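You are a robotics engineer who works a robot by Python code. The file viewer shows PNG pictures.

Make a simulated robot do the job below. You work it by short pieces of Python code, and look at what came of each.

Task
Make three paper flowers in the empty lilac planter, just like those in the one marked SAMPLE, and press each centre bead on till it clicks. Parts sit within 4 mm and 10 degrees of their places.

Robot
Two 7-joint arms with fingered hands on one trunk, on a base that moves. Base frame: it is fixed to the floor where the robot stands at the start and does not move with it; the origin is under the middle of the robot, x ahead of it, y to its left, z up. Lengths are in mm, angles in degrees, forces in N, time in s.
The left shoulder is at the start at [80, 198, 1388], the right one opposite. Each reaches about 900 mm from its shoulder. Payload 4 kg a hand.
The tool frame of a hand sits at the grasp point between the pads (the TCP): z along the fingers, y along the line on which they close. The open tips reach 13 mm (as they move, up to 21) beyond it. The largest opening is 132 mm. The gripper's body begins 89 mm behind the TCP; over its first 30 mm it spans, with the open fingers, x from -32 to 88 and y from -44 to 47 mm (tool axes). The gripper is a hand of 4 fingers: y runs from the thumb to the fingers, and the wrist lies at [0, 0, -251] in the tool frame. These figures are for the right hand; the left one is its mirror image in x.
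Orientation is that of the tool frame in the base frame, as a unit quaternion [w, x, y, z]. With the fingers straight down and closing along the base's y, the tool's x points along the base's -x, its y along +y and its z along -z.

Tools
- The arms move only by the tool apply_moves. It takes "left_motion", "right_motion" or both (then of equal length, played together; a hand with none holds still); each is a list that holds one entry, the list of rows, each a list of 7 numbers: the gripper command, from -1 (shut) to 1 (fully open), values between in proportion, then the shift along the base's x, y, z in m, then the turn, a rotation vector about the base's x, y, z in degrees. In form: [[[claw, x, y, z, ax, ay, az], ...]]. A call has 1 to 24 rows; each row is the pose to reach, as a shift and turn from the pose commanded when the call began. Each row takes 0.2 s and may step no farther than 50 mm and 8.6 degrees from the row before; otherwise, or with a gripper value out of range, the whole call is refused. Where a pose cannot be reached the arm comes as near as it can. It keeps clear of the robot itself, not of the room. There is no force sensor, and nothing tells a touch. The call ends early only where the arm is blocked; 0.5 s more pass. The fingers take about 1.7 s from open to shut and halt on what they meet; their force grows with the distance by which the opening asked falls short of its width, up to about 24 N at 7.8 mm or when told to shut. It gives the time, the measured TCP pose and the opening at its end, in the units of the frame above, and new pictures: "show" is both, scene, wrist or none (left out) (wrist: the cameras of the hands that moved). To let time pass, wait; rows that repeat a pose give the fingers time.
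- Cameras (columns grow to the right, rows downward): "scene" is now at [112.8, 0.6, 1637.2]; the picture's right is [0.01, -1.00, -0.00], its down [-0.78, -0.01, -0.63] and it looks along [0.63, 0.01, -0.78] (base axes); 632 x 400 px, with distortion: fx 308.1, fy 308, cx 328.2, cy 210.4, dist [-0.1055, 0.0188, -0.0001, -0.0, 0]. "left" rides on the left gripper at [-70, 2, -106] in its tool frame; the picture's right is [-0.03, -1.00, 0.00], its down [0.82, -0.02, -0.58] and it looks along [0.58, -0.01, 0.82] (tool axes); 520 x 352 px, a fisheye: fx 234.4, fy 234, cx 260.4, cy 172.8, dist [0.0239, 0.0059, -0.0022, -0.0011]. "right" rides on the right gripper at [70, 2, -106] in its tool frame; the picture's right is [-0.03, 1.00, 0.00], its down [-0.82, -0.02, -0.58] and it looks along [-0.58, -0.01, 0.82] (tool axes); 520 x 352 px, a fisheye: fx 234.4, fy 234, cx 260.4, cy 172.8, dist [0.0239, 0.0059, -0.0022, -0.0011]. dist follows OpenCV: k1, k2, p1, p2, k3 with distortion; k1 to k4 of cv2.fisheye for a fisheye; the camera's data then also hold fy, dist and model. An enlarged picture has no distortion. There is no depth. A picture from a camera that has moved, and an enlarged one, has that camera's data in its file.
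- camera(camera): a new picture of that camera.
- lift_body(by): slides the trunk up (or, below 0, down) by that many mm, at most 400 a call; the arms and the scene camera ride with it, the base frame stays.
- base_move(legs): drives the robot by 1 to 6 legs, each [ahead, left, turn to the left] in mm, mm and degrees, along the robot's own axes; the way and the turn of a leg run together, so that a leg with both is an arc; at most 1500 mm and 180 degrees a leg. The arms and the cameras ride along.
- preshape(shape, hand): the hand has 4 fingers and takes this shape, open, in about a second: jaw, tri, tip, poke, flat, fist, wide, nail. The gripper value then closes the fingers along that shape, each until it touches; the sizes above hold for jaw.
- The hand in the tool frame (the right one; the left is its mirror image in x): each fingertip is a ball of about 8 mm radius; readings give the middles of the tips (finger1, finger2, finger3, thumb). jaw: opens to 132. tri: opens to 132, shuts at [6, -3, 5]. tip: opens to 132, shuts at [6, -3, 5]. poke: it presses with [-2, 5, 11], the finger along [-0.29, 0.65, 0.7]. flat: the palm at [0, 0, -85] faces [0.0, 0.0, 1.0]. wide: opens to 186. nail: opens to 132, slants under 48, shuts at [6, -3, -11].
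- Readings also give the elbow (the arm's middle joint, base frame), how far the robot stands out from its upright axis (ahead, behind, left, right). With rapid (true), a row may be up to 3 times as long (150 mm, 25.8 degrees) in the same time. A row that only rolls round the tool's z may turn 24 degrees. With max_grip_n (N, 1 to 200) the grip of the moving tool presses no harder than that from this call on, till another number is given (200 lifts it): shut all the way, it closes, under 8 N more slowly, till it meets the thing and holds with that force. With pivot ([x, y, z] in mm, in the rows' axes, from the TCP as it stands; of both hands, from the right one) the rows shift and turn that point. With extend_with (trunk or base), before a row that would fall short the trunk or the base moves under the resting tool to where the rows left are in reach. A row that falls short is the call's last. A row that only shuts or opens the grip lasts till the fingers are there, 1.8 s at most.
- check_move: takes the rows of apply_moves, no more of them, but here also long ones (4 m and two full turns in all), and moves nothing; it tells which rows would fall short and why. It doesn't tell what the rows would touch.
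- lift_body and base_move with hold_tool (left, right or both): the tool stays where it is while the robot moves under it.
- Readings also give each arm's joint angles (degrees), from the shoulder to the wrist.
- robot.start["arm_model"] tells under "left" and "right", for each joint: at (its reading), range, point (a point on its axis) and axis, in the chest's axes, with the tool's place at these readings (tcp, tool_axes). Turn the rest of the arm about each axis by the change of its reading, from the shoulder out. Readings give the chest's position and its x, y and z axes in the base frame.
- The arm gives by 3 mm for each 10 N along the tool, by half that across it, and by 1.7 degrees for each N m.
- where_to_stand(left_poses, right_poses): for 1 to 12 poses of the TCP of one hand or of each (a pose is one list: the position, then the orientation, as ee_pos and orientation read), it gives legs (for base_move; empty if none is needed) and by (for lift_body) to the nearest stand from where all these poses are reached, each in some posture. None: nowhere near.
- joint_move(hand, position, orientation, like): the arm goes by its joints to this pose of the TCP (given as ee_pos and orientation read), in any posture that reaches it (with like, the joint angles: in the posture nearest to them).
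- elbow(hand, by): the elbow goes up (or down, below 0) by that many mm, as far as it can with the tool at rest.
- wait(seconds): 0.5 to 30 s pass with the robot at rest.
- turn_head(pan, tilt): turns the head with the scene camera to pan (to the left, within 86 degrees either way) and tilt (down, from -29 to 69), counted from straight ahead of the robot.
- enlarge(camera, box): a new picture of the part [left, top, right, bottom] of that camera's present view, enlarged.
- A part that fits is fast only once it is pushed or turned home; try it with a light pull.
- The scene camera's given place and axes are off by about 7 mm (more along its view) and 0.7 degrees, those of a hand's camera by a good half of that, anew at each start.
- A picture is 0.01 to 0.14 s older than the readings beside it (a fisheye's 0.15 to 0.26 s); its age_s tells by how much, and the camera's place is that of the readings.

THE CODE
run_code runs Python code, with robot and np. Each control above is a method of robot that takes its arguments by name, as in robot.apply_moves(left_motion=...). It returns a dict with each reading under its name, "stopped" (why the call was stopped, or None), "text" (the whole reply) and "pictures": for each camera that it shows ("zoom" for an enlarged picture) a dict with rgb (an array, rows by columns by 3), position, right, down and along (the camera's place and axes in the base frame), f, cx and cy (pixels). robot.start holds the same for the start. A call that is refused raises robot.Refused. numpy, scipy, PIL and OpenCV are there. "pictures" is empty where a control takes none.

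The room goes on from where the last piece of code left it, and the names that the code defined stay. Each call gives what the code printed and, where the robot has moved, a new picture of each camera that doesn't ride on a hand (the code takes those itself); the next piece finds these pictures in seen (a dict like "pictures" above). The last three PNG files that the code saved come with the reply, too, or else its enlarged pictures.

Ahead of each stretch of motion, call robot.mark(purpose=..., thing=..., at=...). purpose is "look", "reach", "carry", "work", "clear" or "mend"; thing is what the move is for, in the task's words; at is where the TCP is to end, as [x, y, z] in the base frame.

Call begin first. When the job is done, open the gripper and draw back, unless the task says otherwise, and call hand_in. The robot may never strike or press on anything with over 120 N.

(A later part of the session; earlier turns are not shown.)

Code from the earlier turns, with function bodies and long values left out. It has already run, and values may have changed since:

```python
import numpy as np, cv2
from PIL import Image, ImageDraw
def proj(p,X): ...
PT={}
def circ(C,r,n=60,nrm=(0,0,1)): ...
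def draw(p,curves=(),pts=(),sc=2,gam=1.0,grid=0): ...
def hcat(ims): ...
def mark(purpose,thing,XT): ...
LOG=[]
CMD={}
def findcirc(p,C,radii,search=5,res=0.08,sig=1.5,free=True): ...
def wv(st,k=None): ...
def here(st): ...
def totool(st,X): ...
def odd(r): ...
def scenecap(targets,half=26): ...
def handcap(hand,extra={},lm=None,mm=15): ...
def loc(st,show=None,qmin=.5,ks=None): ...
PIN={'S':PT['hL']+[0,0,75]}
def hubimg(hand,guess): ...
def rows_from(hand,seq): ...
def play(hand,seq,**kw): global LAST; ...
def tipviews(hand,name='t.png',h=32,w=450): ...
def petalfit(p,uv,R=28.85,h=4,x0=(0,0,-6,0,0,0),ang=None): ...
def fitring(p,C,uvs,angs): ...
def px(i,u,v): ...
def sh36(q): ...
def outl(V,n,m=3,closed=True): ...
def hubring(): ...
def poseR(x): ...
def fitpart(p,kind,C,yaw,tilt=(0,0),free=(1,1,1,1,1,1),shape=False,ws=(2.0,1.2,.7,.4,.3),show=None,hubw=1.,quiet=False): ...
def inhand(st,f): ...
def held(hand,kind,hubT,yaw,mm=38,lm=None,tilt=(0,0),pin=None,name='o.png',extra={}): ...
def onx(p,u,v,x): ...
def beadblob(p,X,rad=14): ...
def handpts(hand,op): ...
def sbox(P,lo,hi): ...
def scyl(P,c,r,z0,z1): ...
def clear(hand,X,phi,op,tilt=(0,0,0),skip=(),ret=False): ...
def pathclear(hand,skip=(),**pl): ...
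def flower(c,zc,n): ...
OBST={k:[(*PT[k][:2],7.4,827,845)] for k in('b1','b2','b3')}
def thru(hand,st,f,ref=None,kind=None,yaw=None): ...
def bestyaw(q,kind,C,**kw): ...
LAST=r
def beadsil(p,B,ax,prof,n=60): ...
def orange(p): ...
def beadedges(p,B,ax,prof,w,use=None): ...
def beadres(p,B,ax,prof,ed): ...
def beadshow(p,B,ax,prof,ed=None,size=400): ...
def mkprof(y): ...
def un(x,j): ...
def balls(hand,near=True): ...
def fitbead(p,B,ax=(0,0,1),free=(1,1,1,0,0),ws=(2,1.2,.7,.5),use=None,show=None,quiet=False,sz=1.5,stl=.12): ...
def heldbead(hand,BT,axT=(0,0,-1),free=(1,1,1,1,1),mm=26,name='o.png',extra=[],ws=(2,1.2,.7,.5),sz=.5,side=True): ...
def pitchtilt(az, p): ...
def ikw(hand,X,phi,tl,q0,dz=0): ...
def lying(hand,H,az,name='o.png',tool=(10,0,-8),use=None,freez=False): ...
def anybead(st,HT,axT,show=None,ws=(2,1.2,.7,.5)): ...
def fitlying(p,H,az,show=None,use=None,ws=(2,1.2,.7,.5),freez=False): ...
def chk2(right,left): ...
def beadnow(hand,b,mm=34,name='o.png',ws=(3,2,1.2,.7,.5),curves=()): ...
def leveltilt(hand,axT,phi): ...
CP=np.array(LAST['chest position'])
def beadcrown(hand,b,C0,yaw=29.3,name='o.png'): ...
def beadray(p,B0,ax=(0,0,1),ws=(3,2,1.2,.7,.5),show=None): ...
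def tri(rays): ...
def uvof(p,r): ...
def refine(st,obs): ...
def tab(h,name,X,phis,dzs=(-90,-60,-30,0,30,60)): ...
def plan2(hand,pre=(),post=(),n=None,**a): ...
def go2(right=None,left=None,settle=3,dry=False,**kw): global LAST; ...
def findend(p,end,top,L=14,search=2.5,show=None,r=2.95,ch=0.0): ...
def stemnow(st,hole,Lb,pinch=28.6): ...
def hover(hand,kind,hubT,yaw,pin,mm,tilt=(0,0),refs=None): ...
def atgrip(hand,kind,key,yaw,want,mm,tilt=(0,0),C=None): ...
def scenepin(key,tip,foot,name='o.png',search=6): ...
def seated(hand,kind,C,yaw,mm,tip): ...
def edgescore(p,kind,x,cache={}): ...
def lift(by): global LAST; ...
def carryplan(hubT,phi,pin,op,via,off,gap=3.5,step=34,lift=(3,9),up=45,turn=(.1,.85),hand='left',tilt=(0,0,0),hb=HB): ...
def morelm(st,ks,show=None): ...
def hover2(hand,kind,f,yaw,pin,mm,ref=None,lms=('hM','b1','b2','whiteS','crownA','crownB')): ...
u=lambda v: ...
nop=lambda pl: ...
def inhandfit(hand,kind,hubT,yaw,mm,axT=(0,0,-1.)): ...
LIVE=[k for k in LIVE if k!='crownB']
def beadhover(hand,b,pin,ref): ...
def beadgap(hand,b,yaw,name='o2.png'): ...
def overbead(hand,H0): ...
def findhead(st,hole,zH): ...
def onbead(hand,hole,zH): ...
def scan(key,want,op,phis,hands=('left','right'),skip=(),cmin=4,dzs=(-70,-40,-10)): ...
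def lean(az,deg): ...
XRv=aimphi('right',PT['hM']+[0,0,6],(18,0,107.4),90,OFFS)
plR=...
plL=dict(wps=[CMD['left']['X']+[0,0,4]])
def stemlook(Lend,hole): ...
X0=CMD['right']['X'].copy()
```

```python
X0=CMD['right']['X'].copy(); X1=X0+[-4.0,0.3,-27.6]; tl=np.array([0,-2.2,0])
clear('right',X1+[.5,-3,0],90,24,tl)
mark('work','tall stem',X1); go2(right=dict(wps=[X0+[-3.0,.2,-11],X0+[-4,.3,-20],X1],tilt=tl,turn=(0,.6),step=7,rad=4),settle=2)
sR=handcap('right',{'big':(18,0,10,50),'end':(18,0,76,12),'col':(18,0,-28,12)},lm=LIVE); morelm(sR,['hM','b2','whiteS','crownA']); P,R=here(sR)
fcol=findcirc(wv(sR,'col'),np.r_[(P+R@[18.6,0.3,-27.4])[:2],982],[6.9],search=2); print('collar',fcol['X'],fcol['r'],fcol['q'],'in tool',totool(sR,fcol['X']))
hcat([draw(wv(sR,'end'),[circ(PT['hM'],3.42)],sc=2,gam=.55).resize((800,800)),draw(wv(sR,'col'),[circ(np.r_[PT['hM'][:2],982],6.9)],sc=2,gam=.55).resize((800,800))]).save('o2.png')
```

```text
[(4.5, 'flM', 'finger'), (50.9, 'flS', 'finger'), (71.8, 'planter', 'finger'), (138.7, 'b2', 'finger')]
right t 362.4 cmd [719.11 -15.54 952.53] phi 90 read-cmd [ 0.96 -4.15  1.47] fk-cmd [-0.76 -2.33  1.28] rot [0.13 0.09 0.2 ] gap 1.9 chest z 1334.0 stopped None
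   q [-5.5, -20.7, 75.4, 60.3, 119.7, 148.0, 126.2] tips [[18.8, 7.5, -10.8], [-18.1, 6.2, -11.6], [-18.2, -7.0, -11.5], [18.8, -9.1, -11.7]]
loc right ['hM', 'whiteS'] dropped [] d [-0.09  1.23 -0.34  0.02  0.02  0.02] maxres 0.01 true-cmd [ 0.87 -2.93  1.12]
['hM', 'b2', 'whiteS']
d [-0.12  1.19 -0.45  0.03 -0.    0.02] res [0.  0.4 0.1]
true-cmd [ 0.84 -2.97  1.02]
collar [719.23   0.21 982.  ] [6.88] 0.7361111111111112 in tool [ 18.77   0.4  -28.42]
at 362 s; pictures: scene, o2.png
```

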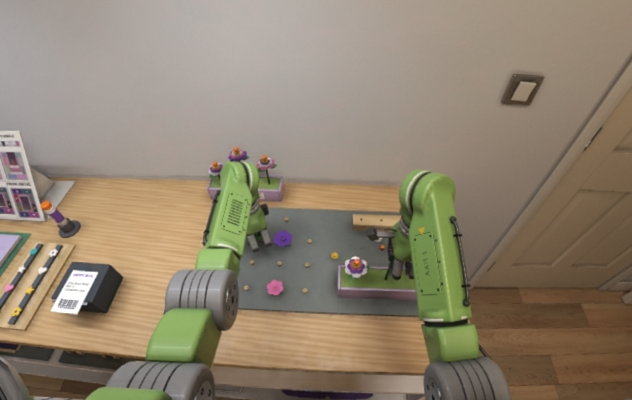

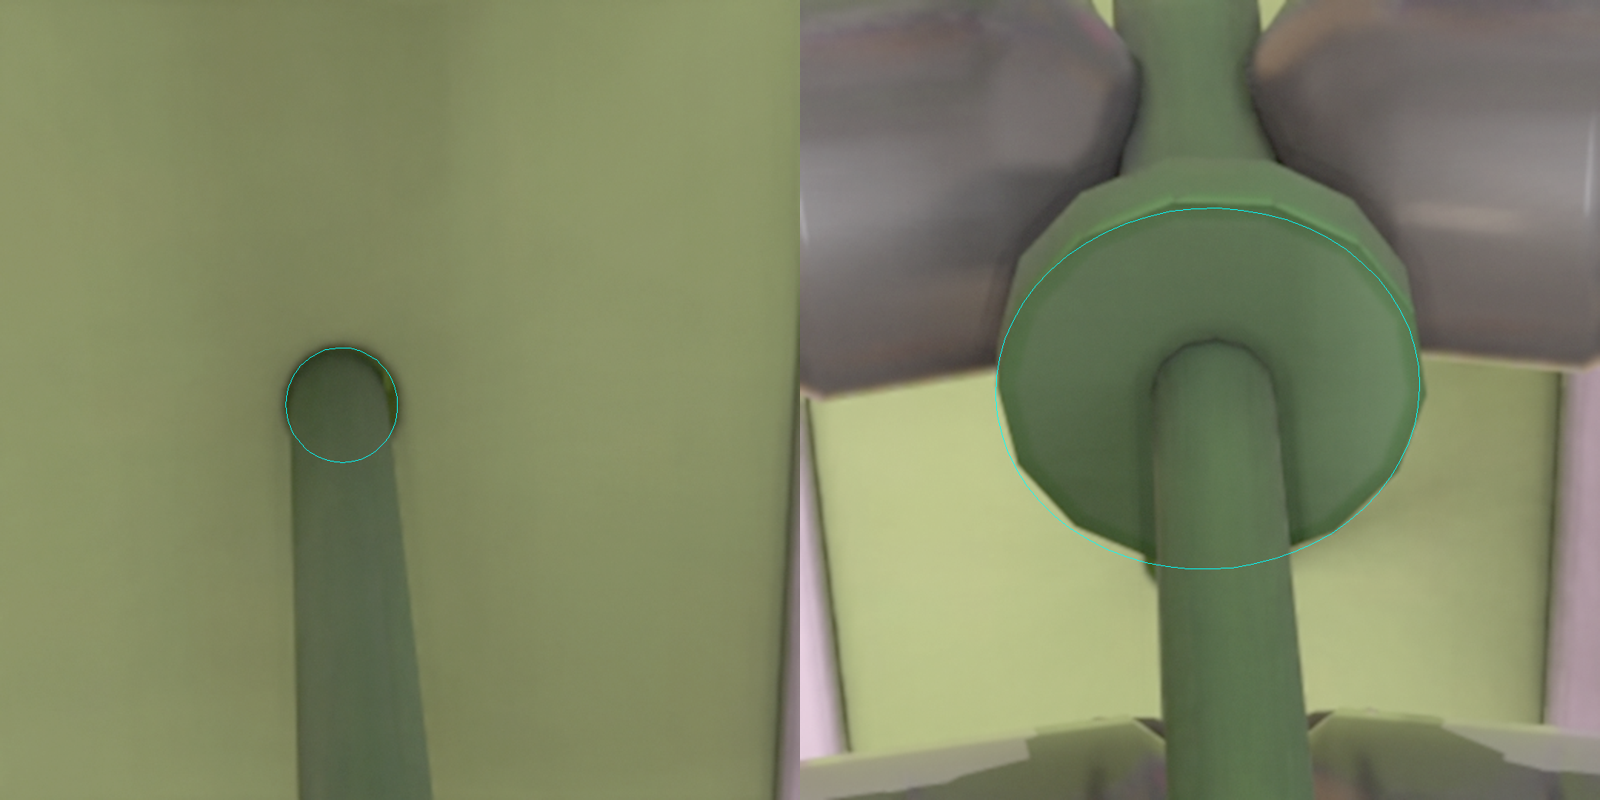

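```python
import inspect
import os, types
names=[k for k,v in globals().items() if isinstance(v,types.FunctionType) and v.__module__ in (None,'__main__',globals().get('__name__'))]
ok=[];no=[]
for n in names:
    try: inspect.getsource(globals()[n]); ok.append(n)
    except Exception: no.append(n+str(inspect.signature(globals()[n])))
print(ok); print('\n'.join(no))
print(len(os.listdir('.')), sorted(os.listdir('.'))[:40])
```

```text
['tri', 'u', 'toT', 'frT', 'Rtool', 'pose', 'fk', 'ik', 'Rc', 'corr', 'zoom_at', 'height_over', 'crop', 'ikT', 'addtips', 'camimplied', 'stemcurves', 'here', 'totool', 'cmd_for', 'grip', 'cmdtips', 'scenecap', 'loc', 'toprect', 'selfmotion', 'tipsnom', 'aim', 'handcap', 'hub', 'px', 'colmask', 'yawof', 'aimphi', 'fitpose', 'scenepin', 'hub2', 'fitball2', 'hubimg', 'rows_from', 'play', 'tipviews', 'petalfit', 'fitring', 'sh36', 'held', 'onx', 'beadblob', 'thru', 'bestyaw', 'mkprof', 'un', 'fitbead', 'heldbead', 'balls', 'fitlying', 'pitchtilt', 'ikw', 'lying', 'anybead', 'chk2', 'beadnow', 'leveltilt', 'beadcrown', 'fn', 'beadray', 'uvof', 'refine', 'tab', 'findend', 'stemnow', 'hover', 'atgrip', 'carryplan', 'seated', 'lean', 'edgescore', 'lift', 'morelm', 'hover2', 'nop', 'inhandfit', 'beadhover', 'beadgap', 'overbead', 'findhead', 'onbead', 'scan', 'stemlook']
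save(p, name)
camR(p)
ray(p, u, v)
proj(p, X)
onz(p, u, v, z)
q2R(q)
R2q(R)
_on(M)
intool(p, hand, d=None)
inworld(p, hand, X, Rt, d=None)
ballpts(p, C, r, n=60)
circ(C, r, n=60, nrm=(0, 0, 1))
draw(p, curves=(), pts=(), sc=2, gam=1.0, grid=0)
hcat(ims)
vcat(ims)
Rphi(hand, phi)
gval(op)
smooth_path(P, rad)
ease(n, k=2)
plan(hand, wps, phi=None, op=None, step=45, rad=35, n=None, turn=(0, 1), opspan=(0, 1), tilt=None)
Rcmd(hand, c=None)
meas(r, hand)
report(r, hand)
go(right=None, left=None, settle=2, **kw)
chk(hand, **a)
mark(purpose, thing, XT)
handzoom(hand, XT, mm, c=None, ref=None)
capture(hand, targets, mm=25)
wv(st, k=None)
sceneT(p, d=None)
sheet(st, ks=None, w=300, cols=5, name='o.png')
rect(p, C, half, res=0.1, nrm=None)
findcirc(p, C, radii, search=5, res=0.08, sig=1.5, free=True)
lab(im, t, w=None)
grid(ims, cols, name='o.png')
f(purpose, thing, XT)
tipzoom(hand, st=None, tips=None)
fitball(p, T, arc=80, r0=8)
camof(st, p, mount, d)
setpose(st)
detect(st, ks=None, qmin=0.6, show=None, search=4)
dirc(p, uv)
BA(verbose=True)
odd(r)
outl(V, n, m=3, closed=True)
hullpts(p, circles, n=70)
fitoutline(p, P, N, scale, search=3.0)
findpin(p, tip, foot, L=10, search=3.0, show=None)
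hubring()
poseR(x)
fitpart(p, kind, C, yaw, tilt=(0, 0), free=(1, 1, 1, 1, 1, 1), shape=False, ws=(2.0, 1.2, 0.7, 0.4, 0.3), show=None, hubw=1.0, quiet=False)
inhand(st, f)
handpts(hand, op)
sbox(P, lo, hi)
scyl(P, c, r, z0, z1)
clear(hand, X, phi, op, tilt=(0, 0, 0), skip=(), ret=False)
pathclear(hand, skip=(), **pl)
flower(c, zc, n)
beadsil(p, B, ax, prof, n=60)
orange(p)
beadedges(p, B, ax, prof, w, use=None)
beadres(p, B, ax, prof, ed)
beadshow(p, B, ax, prof, ed=None, size=400)
plan2(hand, pre=(), post=(), n=None, **a)
go2(right=None, left=None, settle=3, dry=False, **kw)
56 ['.link', '.mark', '.new', '.shown', 'a.png', 'b.png', 'c.png', 'card.png', 'd.png', 'e.png', 'f.png', 'h.png', 'lb.png', 'left0.png', 'lib.py', 'lib10.py', 'lib11.py', 'lib12.py', 'lib2.py', 'lib3.py', 'lib4.py', 'lib5.py', 'lib6.py', 'lib7.py', 'lib8.py', 'lib9.py', 'loose.png', 'mat.png', 'mat2.png', 'now.json', 'o.png', 'o0.png', 'o1.png', 'o2.png', 'o3.png', 'pics', 'printed.txt', 'r0.png', 'r1.png', 'r2.png']
at 362 s; pictures: none, as the robot has not moved
```

```python
p=robot.camera(camera='scene')['pictures']['scene']
Image.fromarray(p['rgb']).resize((1264,800),Image.LANCZOS).save('o.png')
for t,c,r in LOG:
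    if t>215:
        print(round(t,1),'R',c['right']['X'].round(1).tolist(),round(c['right']['phi'],1),c['right']['op'],np.round(c['right']['tilt'],1).tolist(),'| L',c['left']['X'].round(1).tolist(),round(c['left']['phi'],1),c['left']['op'],np.round(c['left']['tilt'],1).tolist(),'ch',round(r['chest position'][2]))
print({k:np.round(v,1).tolist() for k,v in PT.items()})
```

```text
215.4 R [690.0, -410.0, 945.0] 135 25 [0.0, 0.0, 0.0] | L [725.7, 93.8, 934.2] 70 0 [-17.4, 6.4, 0.0] ch 1362
216.4 R [690.0, -410.0, 945.0] 135 25 [0.0, 0.0, 0.0] | L [725.9, 93.5, 940.0] 70 0 [-17.4, 6.4, 0.0] ch 1362
217.7 R [690.0, -410.0, 945.0] 135 25 [0.0, 0.0, 0.0] | L [725.7, 93.6, 930.0] 70 0 [-17.4, 6.4, 0.0] ch 1362
219.7 R [690.0, -410.0, 945.0] 135 25 [0.0, 0.0, 0.0] | L [725.9, 93.4, 949.2] 70 22 [-17.4, 6.4, 0.0] ch 1362
221.8 R [690.0, -410.0, 945.0] 135 25 [0.0, 0.0, 0.0] | L [731.0, 92.6, 961.4] 70 0 [0.0, 0.0, 0.0] ch 1362
223.5 R [690.0, -410.0, 945.0] 135 25 [0.0, 0.0, 0.0] | L [727.6, 95.9, 948.9] 70 0 [0.0, 0.0, 0.0] ch 1362
228.3 R [923.3, 36.7, 905.1] 90 26 [0.0, 0.0, 0.0] | L [780.8, 292.4, 854.4] -0.5 29 [0.0, 0.0, 0.0] ch 1360
229.7 R [922.0, 35.7, 904.9] 90 13 [0.0, 0.0, 0.0] | L [780.3, 292.4, 832.0] -0.5 29 [0.0, 0.0, 0.0] ch 1360
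237.1 R [718.0, -96.6, 961.3] 90 0 [0.0, 0.0, 0.0] | L [780.3, 292.4, 836.0] -0.5 11 [0.0, 0.0, 0.0] ch 1360
237.8 R [717.9, -96.1, 955.8] 90 0 [0.0, 0.0, 0.0] | L [780.3, 292.4, 836.0] -0.5 11 [0.0, 0.0, 0.0] ch 1360
238.9 R [718.2, -94.9, 947.8] 90 0 [0.0, 0.0, 0.0] | L [780.3, 292.4, 836.0] -0.5 11 [0.0, 0.0, 0.0] ch 1364
240.4 R [718.3, -99.2, 922.3] 90 0 [0.0, 0.0, 0.0] | L [780.3, 292.4, 836.0] -0.5 11 [0.0, 0.0, 0.0] ch 1367
242.0 R [718.3, -99.2, 923.5] 90 24 [0.0, 0.0, 0.0] | L [780.3, 292.4, 836.0] -0.5 11 [0.0, 0.0, 0.0] ch 1367
247.0 R [690.0, -410.0, 945.0] 135 24 [0.0, 0.0, 0.0] | L [720.6, -71.1, 983.1] 1.0 11 [0.0, 0.0, 0.0] ch 1367
247.9 R [690.0, -410.0, 945.0] 135 24 [0.0, 0.0, 0.0] | L [719.8, -66.4, 981.3] 1.0 11 [0.0, 0.0, 0.0] ch 1367
248.8 R [690.0, -410.0, 945.0] 135 24 [0.0, 0.0, 0.0] | L [719.9, -67.4, 976.3] 1.0 11 [0.0, 0.0, 0.0] ch 1367
250.2 R [690.0, -410.0, 945.0] 135 24 [0.0, 0.0, 0.0] | L [720.2, -71.6, 951.0] 1.0 11 [0.0, 0.0, 0.0] ch 1367
251.4 R [690.0, -410.0, 945.0] 135 24 [0.0, 0.0, 0.0] | L [720.2, -71.6, 950.2] 1.0 27 [0.0, 0.0, 0.0] ch 1367
256.5 R [690.0, -410.0, 945.0] 135 24 [0.0, 0.0, 0.0] | L [703.9, 438.9, 836.7] 24.5 42 [0.0, 0.0, 0.0] ch 1368
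257.9 R [690.0, -410.0, 945.0] 135 24 [0.0, 0.0, 0.0] | L [703.7, 438.9, 835.3] 24.5 24 [0.0, 0.0, 0.0] ch 1367
258.8 R [690.0, -410.0, 945.0] 135 24 [0.0, 0.0, 0.0] | L [703.7, 438.9, 839.8] 24.5 24 [0.0, 0.0, 0.0] ch 1367
264.2 R [690.0, -410.0, 945.0] 135 24 [0.0, 0.0, 0.0] | L [718.8, -79.1, 986.4] 31.5 24 [0.0, 0.0, 0.0] ch 1367
265.3 R [690.0, -410.0, 945.0] 135 24 [0.0, 0.0, 0.0] | L [719.0, -79.1, 980.4] 32 24 [0.0, 0.0, 0.0] ch 1367
267.4 R [690.0, -410.0, 945.0] 135 24 [0.0, 0.0, 0.0] | L [719.0, -80.3, 959.8] 32.3 42 [0.0, 0.0, 0.0] ch 1367
271.9 R [690.0, -410.0, 945.0] 135 24 [0.0, 0.0, 0.0] | L [900.0, 352.0, 975.0] 169.5 32 [0.0, -3.0, 0.0] ch 1367
276.3 R [690.0, -410.0, 883.0] 135 24 [0.0, 0.0, 0.0] | L [937.0, 359.6, 836.1] 169.5 32 [0.0, -3.0, 0.0] ch 1301
278.3 R [690.0, -410.0, 883.0] 135 24 [0.0, 0.0, 0.0] | L [937.0, 359.6, 840.8] 169.5 14 [0.0, -3.0, 0.0] ch 1301
283.5 R [690.0, -410.0, 883.0] 135 24 [0.0, 0.0, 0.0] | L [721.3, -84.3, 986.9] 180.3 14 [0.0, -1.8, 0.0] ch 1302
284.0 R [690.0, -410.0, 883.0] 135 24 [0.0, 0.0, 0.0] | L [721.7, -83.3, 985.4] 180.6 14 [0.0, -1.8, 0.0] ch 1302
285.2 R [690.0, -410.0, 883.0] 135 24 [0.0, 0.0, 0.0] | L [721.2, -82.1, 981.0] 180.9 14 [0.0, -1.8, 0.0] ch 1302
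286.8 R [690.0, -410.0, 883.0] 135 24 [0.0, 0.0, 0.0] | L [721.4, -84.2, 980.7] 180.9 14 [0.0, -1.8, 0.0] ch 1302
288.9 R [690.0, -410.0, 883.0] 135 24 [0.0, 0.0, 0.0] | L [721.2, -84.2, 964.3] 181.1 34 [0.0, -1.8, 0.0] ch 1302
293.9 R [690.0, -410.0, 883.0] 135 24 [0.0, 0.0, 0.0] | L [854.9, 441.9, 833.7] 179 38 [0.0, 11.0, 0.0] ch 1302
299.9 R [690.0, -410.0, 883.0] 135 24 [0.0, 0.0, 0.0] | L [855.8, 441.7, 834.0] 179 14 [0.0, 11.0, 0.0] ch 1302
301.4 R [690.0, -410.0, 883.0] 135 24 [0.0, 0.0, 0.0] | L [857.1, 441.7, 841.5] 179 14 [0.0, 11.0, 0.0] ch 1302
306.8 R [690.0, -410.0, 883.0] 135 24 [0.0, 0.0, 0.0] | L [707.0, -71.5, 987.3] 143.9 14 [2.5, 0.0, 0.0] ch 1301
308.5 R [690.0, -410.0, 883.0] 135 24 [0.0, 0.0, 0.0] | L [707.8, -70.6, 985.5] 144.3 14 [2.5, 0.0, 0.0] ch 1301
309.5 R [690.0, -410.0, 883.0] 135 24 [0.0, 0.0, 0.0] | L [707.8, -70.9, 981.0] 144.5 14 [2.5, 0.0, 0.0] ch 1301
311.1 R [690.0, -410.0, 883.0] 135 24 [0.0, 0.0, 0.0] | L [707.8, -71.7, 969.2] 144.5 35 [2.5, 0.0, 0.0] ch 1301
315.3 R [927.2, -159.3, 839.8] 127.5 28 [0.0, -2.0, 0.0] | L [832.7, 69.4, 846.8] 115 24 [0.0, 0.0, 0.0] ch 1305
316.7 R [928.3, -159.0, 832.0] 127.5 28 [0.0, -2.0, 0.0] | L [833.0, 68.9, 827.2] 115 24 [0.0, 0.0, 0.0] ch 1305
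318.3 R [928.0, -158.6, 830.3] 127.5 8 [0.0, -2.0, 0.0] | L [833.0, 68.9, 827.2] 115 24 [0.0, 0.0, 0.0] ch 1305
321.2 R [928.0, -158.6, 838.3] 127.5 8 [0.0, -2.0, 0.0] | L [833.0, 68.9, 827.2] 115 0 [0.0, 0.0, 0.0] ch 1305
325.4 R [733.9, -94.8, 990.4] 135.7 8 [-2.0, -4.5, 0.0] | L [833.0, 68.9, 827.2] 115 0 [0.0, 0.0, 0.0] ch 1305
326.3 R [734.9, -93.2, 988.8] 137.5 8 [-2.0, -4.5, 0.0] | L [833.0, 68.9, 827.2] 115 0 [0.0, 0.0, 0.0] ch 1305
327.2 R [734.9, -93.2, 984.5] 137.5 8 [-2.0, -4.5, 0.0] | L [833.0, 68.9, 827.2] 115 0 [0.0, 0.0, 0.0] ch 1305
328.8 R [734.9, -92.8, 977.3] 137.5 25 [-2.0, -4.5, 0.0] | L [833.0, 68.9, 827.2] 115 0 [0.0, 0.0, 0.0] ch 1305
331.8 R [690.0, -410.0, 960.0] 135 25 [0.0, 0.0, 0.0] | L [825.0, 58.9, 992.2] 115 0 [0.0, 0.0, 0.0] ch 1304
334.7 R [690.0, -410.0, 960.0] 135 25 [0.0, 0.0, 0.0] | L [715.3, -68.2, 983.6] 115 0 [0.0, 0.0, 0.0] ch 1306
335.8 R [690.0, -410.0, 960.0] 135 25 [0.0, 0.0, 0.0] | L [715.6, -68.5, 977.1] 115 0 [0.0, 0.0, 0.0] ch 1306
337.3 R [690.0, -410.0, 960.0] 135 25 [0.0, 0.0, 0.0] | L [713.3, -65.3, 969.1] 115 0 [0.0, 0.0, 0.0] ch 1306
338.2 R [690.0, -410.0, 960.0] 135 25 [0.0, 0.0, 0.0] | L [713.3, -65.3, 974.7] 115 0 [0.0, 0.0, 0.0] ch 1306
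341.9 R [690.0, -410.0, 960.0] 135 25 [0.0, 0.0, 0.0] | L [713.0, -65.3, 992.0] 115 0 [0.0, 0.0, 0.0] ch 1306
344.0 R [690.0, -410.0, 960.0] 135 25 [0.0, 0.0, 0.0] | L [713.1, -64.5, 980.5] 115 0 [0.0, 0.0, 0.0] ch 1305
345.3 R [690.0, -410.0, 960.0] 135 25 [0.0, 0.0, 0.0] | L [713.1, -64.5, 994.5] 115 0 [0.0, 0.0, 0.0] ch 1306
350.9 R [921.6, -83.5, 935.3] 90 16 [0.0, 0.0, 0.0] | L [850.8, 354.8, 832.8] 119.4 29 [0.0, 0.0, 0.0] ch 1324
353.0 R [921.9, -81.8, 935.3] 90 11 [0.0, 0.0, 0.0] | L [850.8, 354.8, 832.8] 119.4 11 [0.0, 0.0, 0.0] ch 1324
358.3 R [718.8, -16.0, 991.3] 90 0 [0.0, 0.0, 0.0] | L [850.8, 354.8, 836.8] 119.4 11 [0.0, 0.0, 0.0] ch 1330
359.4 R [723.8, -15.6, 986.6] 90 0 [0.0, 0.0, 0.0] | L [850.8, 354.8, 836.8] 119.4 11 [0.0, 0.0, 0.0] ch 1330
360.3 R [723.1, -15.8, 980.1] 90 0 [0.0, 0.0, 0.0] | L [850.8, 354.8, 836.8] 119.4 11 [0.0, 0.0, 0.0] ch 1333
362.4 R [719.1, -15.5, 952.5] 90 0 [0.0, -2.2, 0.0] | L [850.8, 354.8, 836.8] 119.4 11 [0.0, 0.0, 0.0] ch 1334
{'pinkL': [702.7, 439.6, 839.8], 'pinkM': [701.6, 283.9, 839.8], 'whiteL': [734.6, 150.5, 831.8], 'leafA': [857.8, 360.3, 839.8], 'leafB': [779.0, 283.1, 839.8], 'leafC': [778.5, 205.5, 839.8], 'purpL': [856.9, 282.3, 839.8], 'purpM': [856.1, 204.5, 839.8], 'whiteM': [935.2, 360.0, 839.8], 'purpS': [872.8, 442.1, 833.4], 'crownA': [809.3, 130.4, 831.8], 'whiteS': [875.0, 7.0, 831.8], 'pinkS': [799.6, 38.4, 831.8], 'crownB': [916.6, -146.5, 831.8], 'crownC': [785.4, -113.9, 831.8], 'stemM': [923.6, 53.2, 850.0], 'stemS': [921.9, -7.1, 850.0], 'stemL': [922.0, -67.0, 850.0], 'S1': [1038.4, 506.8, 870.0], 'S2': [1038.8, 427.8, 870.0], 'S3': [1038.7, 348.1, 870.0], 'b1': [838.7, 53.9, 827.3], 'b2': [838.2, -6.2, 827.3], 'b3': [837.5, -66.1, 827.3], 'hL': [719.9, 79.9, 877.0], 'hM': [719.1, -0.0, 877.0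], 'hR': [718.3, -80.0, 877.0], 'matFR': [641.8, -172.9, 820.0], 'matBR': [978.5, -174.2, 820.0], 'tipS': [922.0, -6.0, 922.0], 'tipM': [923.0, 54.0, 952.0], 'tipL': [922.0, -66.0, 982.0], 'colS': [922.7, -6.8, 902.7], 'colM': [923.6, 53.0, 932.1], 'colL': [922.2, -67.1, 962.1], 'rS': [922.8, -6.9, 858.0], 'rM': [923.6, 53.2, 858.0]}
at 362 s; pictures: o.png
```

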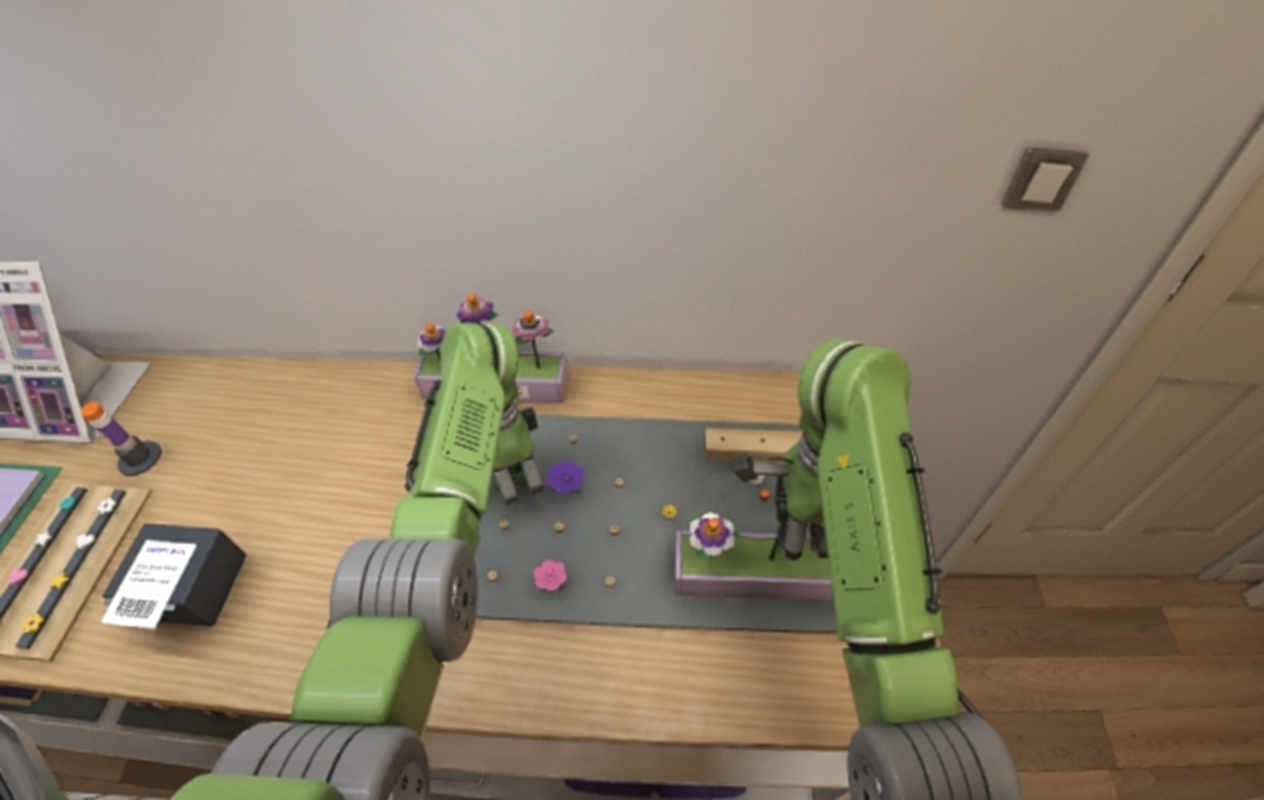

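```python
print(OBST['flM'])
c=CMD['right']
for dz,op in [(1.5,0),(1.5,24),(15,24),(30,24),(45,24)]:
    print(dz,op,clear('right',c['X']+[0.3,-3,dz],90,op,tilt=c['tilt'],ret=True)[:2])
print(LAST['right_fingertips'],LAST['right_finger_gap'],LAST['left_finger_gap'])
stl,fl=inhandfit('left','F',(0.15,-10.0,-4.5),28.5,42)
```

```text
[(718.3, -80, 3.2, 877, 952), (718.3, -80, 2, 952, 981.7), (718.3, -80, 36, 948, 957), (718.3, -80, 29, 956, 965), (718.3, -80, 22, 961, 969.8), (718.3, -80, 15.6, 965.5, 973.5), (718.3, -80, 11.2, 970, 977.6), (718.3, -80, 7.5, 974, 992)]
1.5 0 [(2.9, 'flM', 'finger'), (50.4, 'flS', 'finger')]
1.5 24 [(5.3, 'flM', 'finger'), (51.9, 'flS', 'finger')]
15 24 [(14.2, 'flM', 'finger'), (60.8, 'flS', 'finger')]
30 24 [(25.1, 'flM', 'finger'), (70.9, 'flS', 'finger')]
45 24 [(34.7, 'flM', 'finger'), (80.2, 'flS', 'finger')]
[[18.8, 7.5, -10.8], [-18.1, 6.2, -11.6], [-18.2, -7.0, -11.5], [18.8, -9.1, -11.7]] 1.9 13.7
loc left ['pinkM', 'purpL'] dropped ['leafA'] d [-2.01 -0.62  0.35 -0.01  0.02 -0.  ] maxres 0.01 true-cmd [-1.46  1.25  1.36]
F hub [858.06 360.87 842.51] tilt [ 2.3 -1.3] yaw 28.3 q 0.83
  in tool [ 0.12 -9.99 -4.37] tilt 2.7 [ 0.02  0.04 -1.  ]
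at 362 s; pictures: o2.png
```

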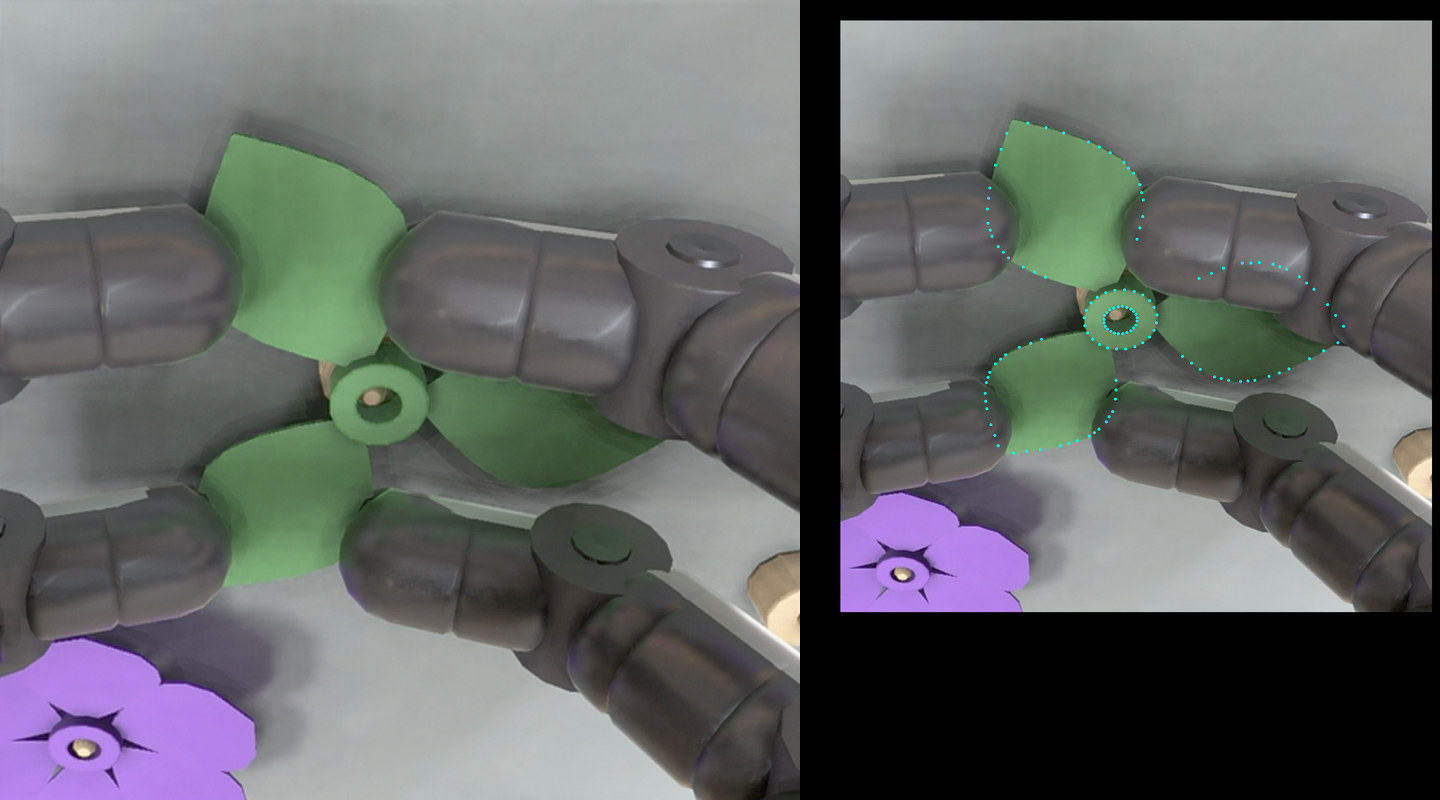

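```python
OBST['flT']=flower((719.1,0),982,0); PIN['L']=np.array([719.1,0,1011.7])
X0=CMD['right']['X'].copy()
c_save=dict(CMD['right'])
CMD['right']=dict(c_save,X=X0+[0,0,1.3],op=24)
plR=dict(wps=[X0+[0,-2,30],(719,-40,1012),(712,-160,1020),(690,-410,985)],phi=135,tilt=(0,0,0),step=42,rad=35,turn=(.4,1))
pathclear('right',**plR)
CMD['right']=c_save
go2(right=plR,dry=True)
tab('left','leaves',(727,5,1013),[0.4,120.4,240.4],dzs=(-60,-26,0,30))
print(CP)
```

```text
12 rows; [(6.9, 'flT', 'finger', [719.0, -16.0, 959.0]), (12.3, 'flM', 'finger', [719.0, -16.0, 959.0]), (54.5, 'flS', 'finger', [719.0, -16.0, 959.0]), (79.9, 'planter', 'finger', [719.0, -16.0, 959.0])]
13 rows every row is in reach
right 
left leaves 0.4 [(1300, 7, 136, 0.0), (1334, 14, 134, 0.0), (1360, 18, 131, 0.0), (1390, 23, 128, 0.0)]
left leaves 120.4 [(1300, 30, 154, 0.0), (1334, 37, 151, 0.0), (1360, 41, 147, 0.0), (1390, 45, 142, 0.0)]
left leaves 240.4 [(1300, 37, 162, 0.0), (1334, 49, 162, 0.0), (1360, 59, 162, 0.0), (1390, 64, 155, 0.0)]
[ 265.4   57.5 1360.5]
at 362 s; pictures: scene
```

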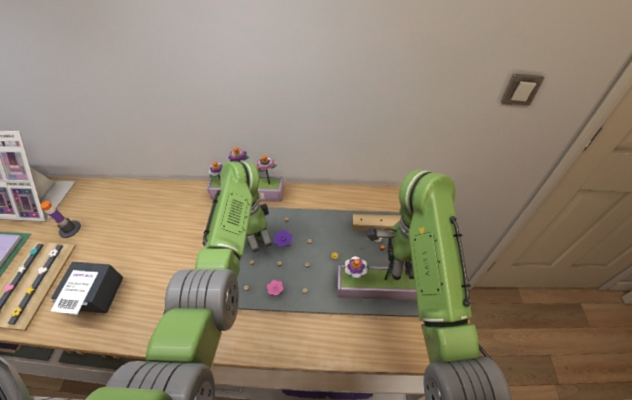

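```python
mark('clear','tall stem',(690,-410,985))
X0=CMD['right']['X'].copy()
play('right',[(X0+[0,0,1.3],90,0),(X0+[0,0,1.3],90,8),(X0+[0,0,1.3],90,24)],max_grip_n=4)
go2(right=plR,settle=1)
LIVE.remove('leafA'); OBST.pop('leafA',None)
Xp,ss=scenepin('L',PIN['L'],(719.1,0,877),search=8); print(Xp)
```

```text
right t 364.3 cmd [719.11 -15.54 953.83] phi 90 read-cmd [-1.14 -2.68  0.07] fk-cmd [-1.35 -2.21  0.72] rot [-0.03  0.07  0.2 ] gap 22.3 chest z 1334.0 stopped None
   q [-5.6, -21.0, 75.7, 60.4, 119.5, 148.1, 126.1] tips [[17.1, 20.2, -10.8], [-17.7, 20.6, -10.6], [-18.1, -19.6, -11.6], [18.8, -20.5, -11.5]]
right t 367.7 cmd [ 690. -410.  985.] phi 135 read-cmd [ 0.56 -2.25  0.6 ] fk-cmd [-1.16 -2.38  1.88] rot [-0.19  0.17 -0.04] gap 22.3 chest z 1334.8 stopped None
   q [44.5, 10.9, 72.3, 23.6, 129.1, 135.6, 40.8] tips [[17.1, 20.2, -10.8], [-17.7, 20.6, -10.6], [-18.1, -19.6, -11.6], [18.8, -20.5, -11.5]]
loc scene ['hM', 'crownA', 'whiteS', 'pinkM', 'purpL'] dropped [] d [ 0.02  0.24 -0.14 -0.01 -0.02 -0.01] maxres 0.11
pin [ 721.77   -3.3  1011.7 ] q 0.96 dr -0.02
[ 721.77   -3.3  1011.7 ]
at 368 s; pictures: scene, o.png
```

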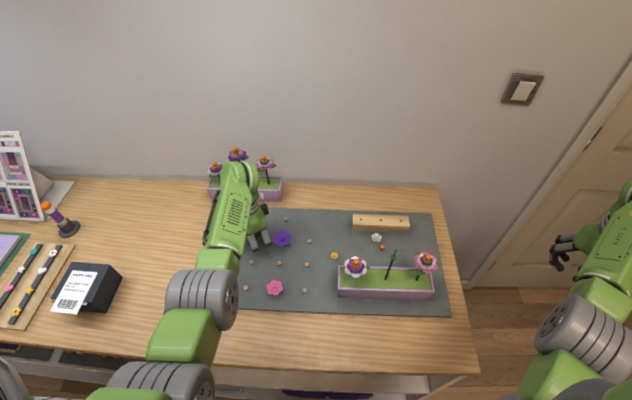

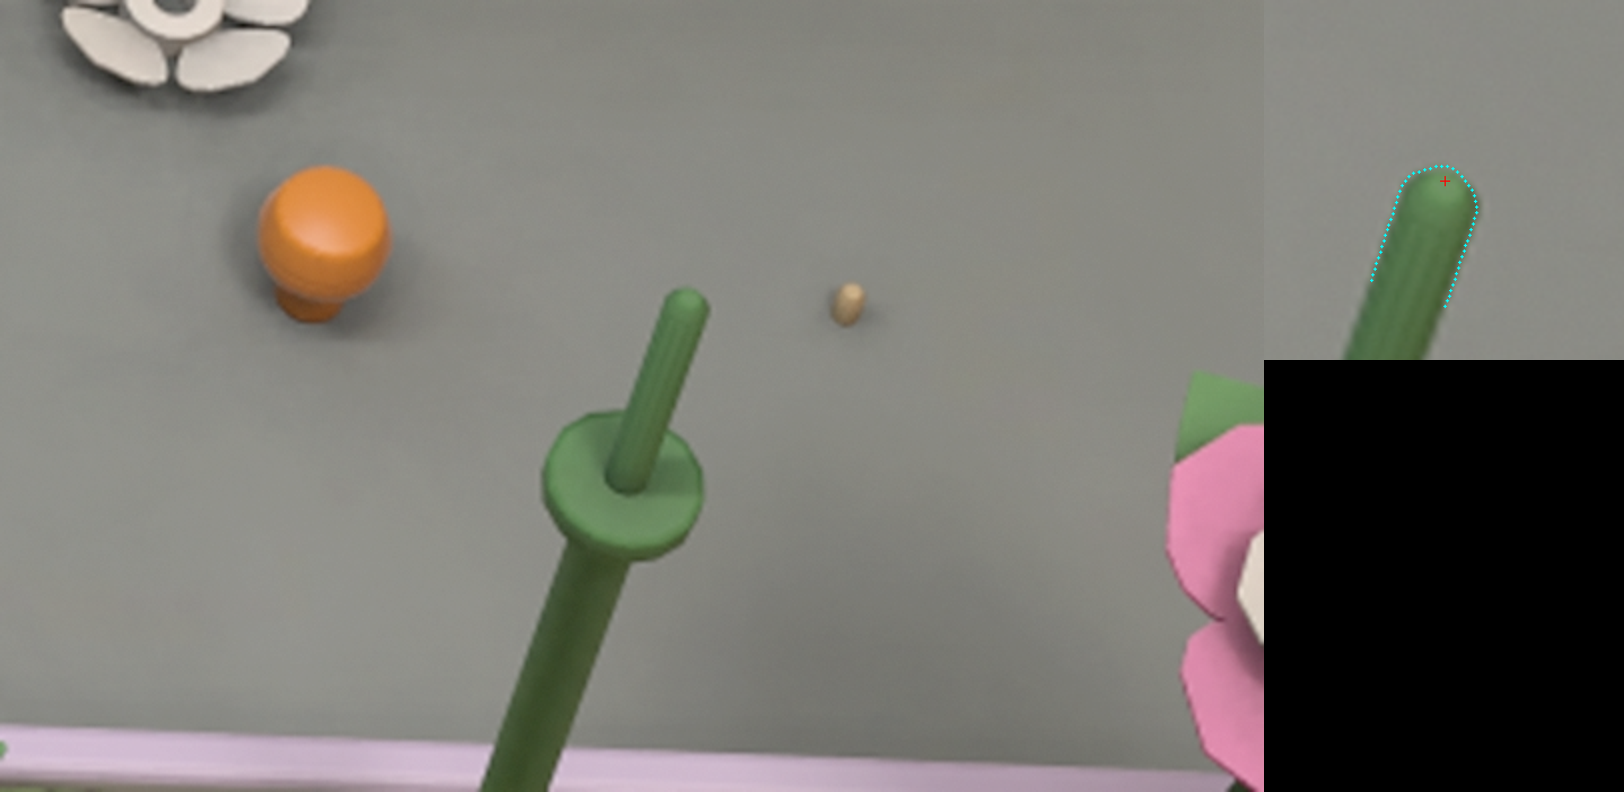

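```python
PIN['L']=Xp.copy()
ks=[k for k in LIVE]
s2=scenecap({'bS':(719.7,80.1,955,16),'bM':(718.9,-79.4,985,16),'pk':(*PT['pinkM'],30),'pu':(*PT['purpL'],36),**{k:PT[k] for k in ks}},22); s2=loc(s2,ks=ks); sh=[]
for k,B0,zH in(('bS',(719.7,80.1,945.4),957.4),('bM',(718.9,-79.4,975.4),987.4)):
    o,d,n=beadray(wv(s2,k),B0,show=sh); print(k,(o+d*(zH-o[2])/d[2]).round(2),n)
f1=fitpart(wv(s2,'pk'),'M',PT['pinkM'],19.5,free=(0,0,0,1,1,1),show=sh); f2=fitpart(wv(s2,'pu'),'L',PT['purpL'],54.4,free=(0,0,0,1,1,1),show=sh)
hcat([i.resize((450,450)) for i in sh]).save('o.png')
offL=np.array([-1.4,1.0,1.5])
pl,Xv=carryplan(fl['hubT'],120.5,PIN['L'],11,[(835,290,985),(760,110,1040)],offL,step=36)
print(Xv)
```

```text
loc scene ['hM', 'pinkM', 'purpL', 'crownA', 'whiteS'] dropped [] d [ 0.02  0.25 -0.14 -0.01 -0.02 -0.01] maxres 0.12
bS [719.55  80.16 957.4 ] 31
bM [718.75 -80.58 987.4 ] 35
M hub [701.62 283.93 839.79] tilt [ 0.4 -0.4] yaw 19.4 q 1.0
L hub [856.93 282.34 839.79] tilt [-0.5 -0.3] yaw 54.3 q 0.99
16 rows; [(14.5, 'flT', 'finger', [715.0, -9.0, 1019.0]), (16.2, 'purpL', 'finger', [851.0, 355.0, 841.0]), (29.3, 'peg4', 'finger', [851.0, 355.0, 841.0]), (41.1, 'peg11', 'finger', [851.0, 355.0, 841.0])]
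20 rows every row is in reach
left 
[ 714.51   -9.26 1013.63]
at 368 s; pictures: scene, o.png
```

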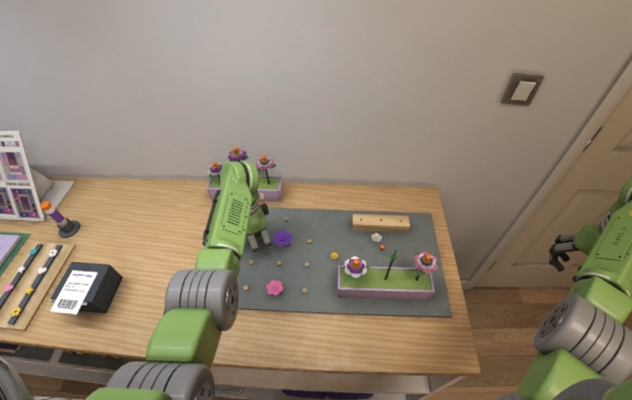

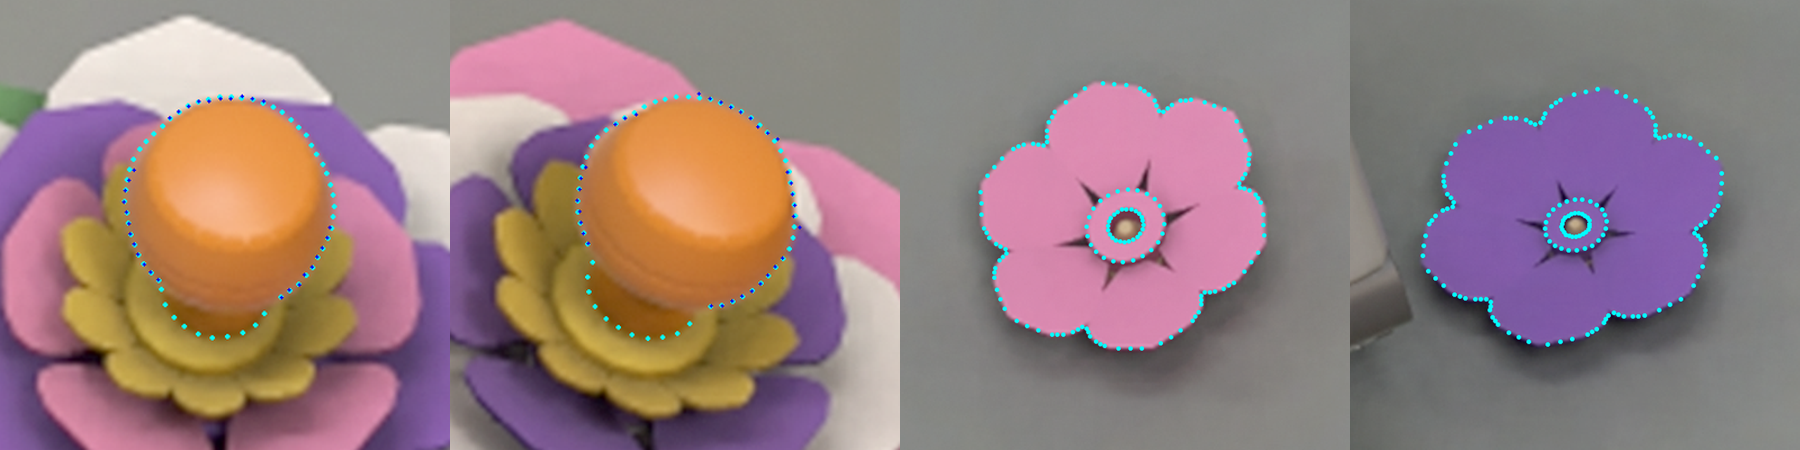

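```python
mark('carry','leaves',Xv+[0,0,-32])
go2(left=pl,settle=4,max_grip_n=3)
st,g=hover2('left','F',fl,29.5,PIN['L'],42,lms=('hM','b2','whiteS','crownA'))
```

```text
left t 373.4 cmd [ 714.51   -9.26 1013.63] phi 120.5 read-cmd [0.57 0.93 1.67] fk-cmd [-1.75  0.06  1.72] rot [-0.19 -0.17  0.02] gap 13.6 chest z 1333.6 stopped None
   q [-41.3, 20.3, 55.8, 39.0, 115.6, 153.0, 6.4] tips [[-18.4, 14.5, -11.7], [18.0, 15.1, -9.5], [17.0, -14.2, -9.9], [-17.9, -15.7, -11.6]]
loc left ['hM', 'crownA'] dropped [] d [-0.14 -0.84 -0.92 -0.06  0.01 -0.06] maxres 0.02 true-cmd [0.43 0.09 0.75]
['hM', 'crownA']
d [-0.14 -0.86 -0.97 -0.05  0.01 -0.06] res [0.1 0.1]
true-cmd [0.43 0.07 0.7 ]
F hub [ 723.64   -4.   1019.03] tilt [ 2.4 -1.2] yaw 29.2 q 0.75
  in tool [ -0.05 -10.14  -4.7 ] tilt 2.8 [ 0.03  0.04 -1.  ]
  pin - hub bottom (landmarks) [-1.96  0.51 -3.04]
at 373 s; pictures: scene, o2.png
```

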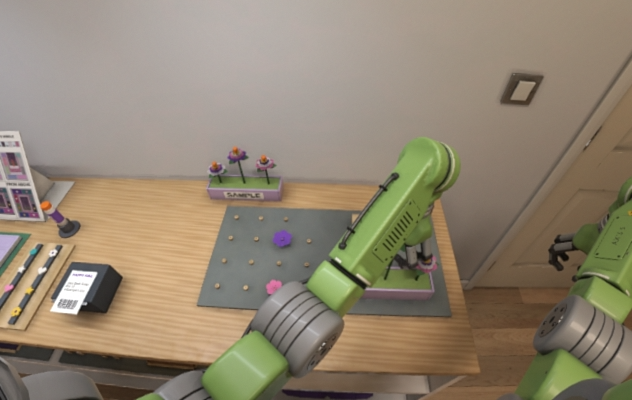

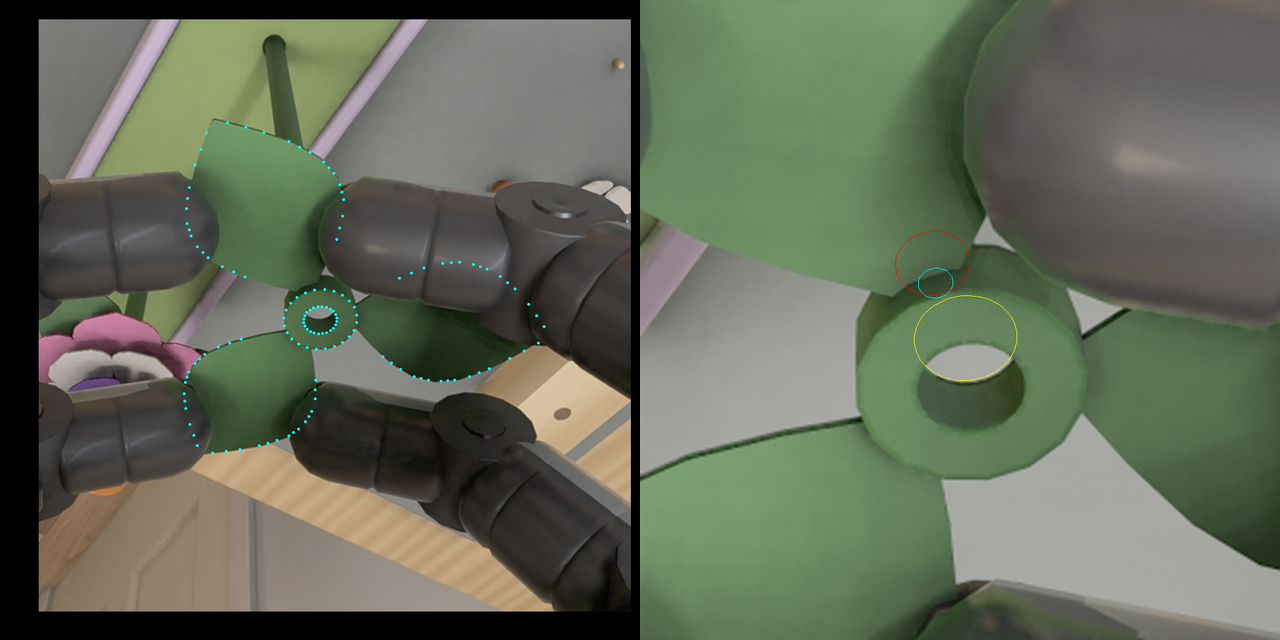

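```python
X=CMD['left']['X']+[-0.7,0.1,-1.4]
play('left',[(X,120.7,11)]*4)
st,g=hover2('left','F',g,29.5,PIN['L'],42,lms=('hM','b2','whiteS','crownA'))
# scene check of the pin from the side
s3=scenecap({'p':(*(PIN['L']-[0,0,8]),22)}); draw(wv(s3,'p'),[circ(PIN['L'],0.9),circ(g['bot'],2.62)],sc=2,gam=.7).save('o.png')
```

```text
left t 374.2 cmd [ 713.81   -9.16 1012.23] phi 120.7 read-cmd [0.33 0.14 1.57] fk-cmd [-1.9   0.52  1.87] rot [-0.19 -0.17 -0.27] gap 13.6 chest z 1333.6 stopped None
   q [-41.3, 19.9, 55.9, 39.3, 115.7, 152.9, 6.5] tips [[-18.4, 14.5, -11.7], [18.0, 15.1, -9.5], [17.0, -14.2, -9.9], [-17.9, -15.7, -11.6]]
loc left ['hM', 'crownA'] dropped [] d [-0.72  0.9  -0.71 -0.    0.01 -0.07] maxres 0.02 true-cmd [-0.39  1.04  0.86]
['hM', 'crownA']
d [-0.72  0.87 -0.78  0.01  0.   -0.07] res [0.1 0.1]
true-cmd [-0.39  1.01  0.79]
F hub [ 722.26   -3.14 1017.43] tilt [ 2.4 -1.4] yaw 29.2 q 0.77
  in tool [  0.16 -10.16  -4.41] tilt 2.8 [ 0.03  0.04 -1.  ]
  pin - hub bottom (landmarks) [-0.58 -0.34 -1.44]
at 374 s; pictures: scene, o2.png, o.png
```

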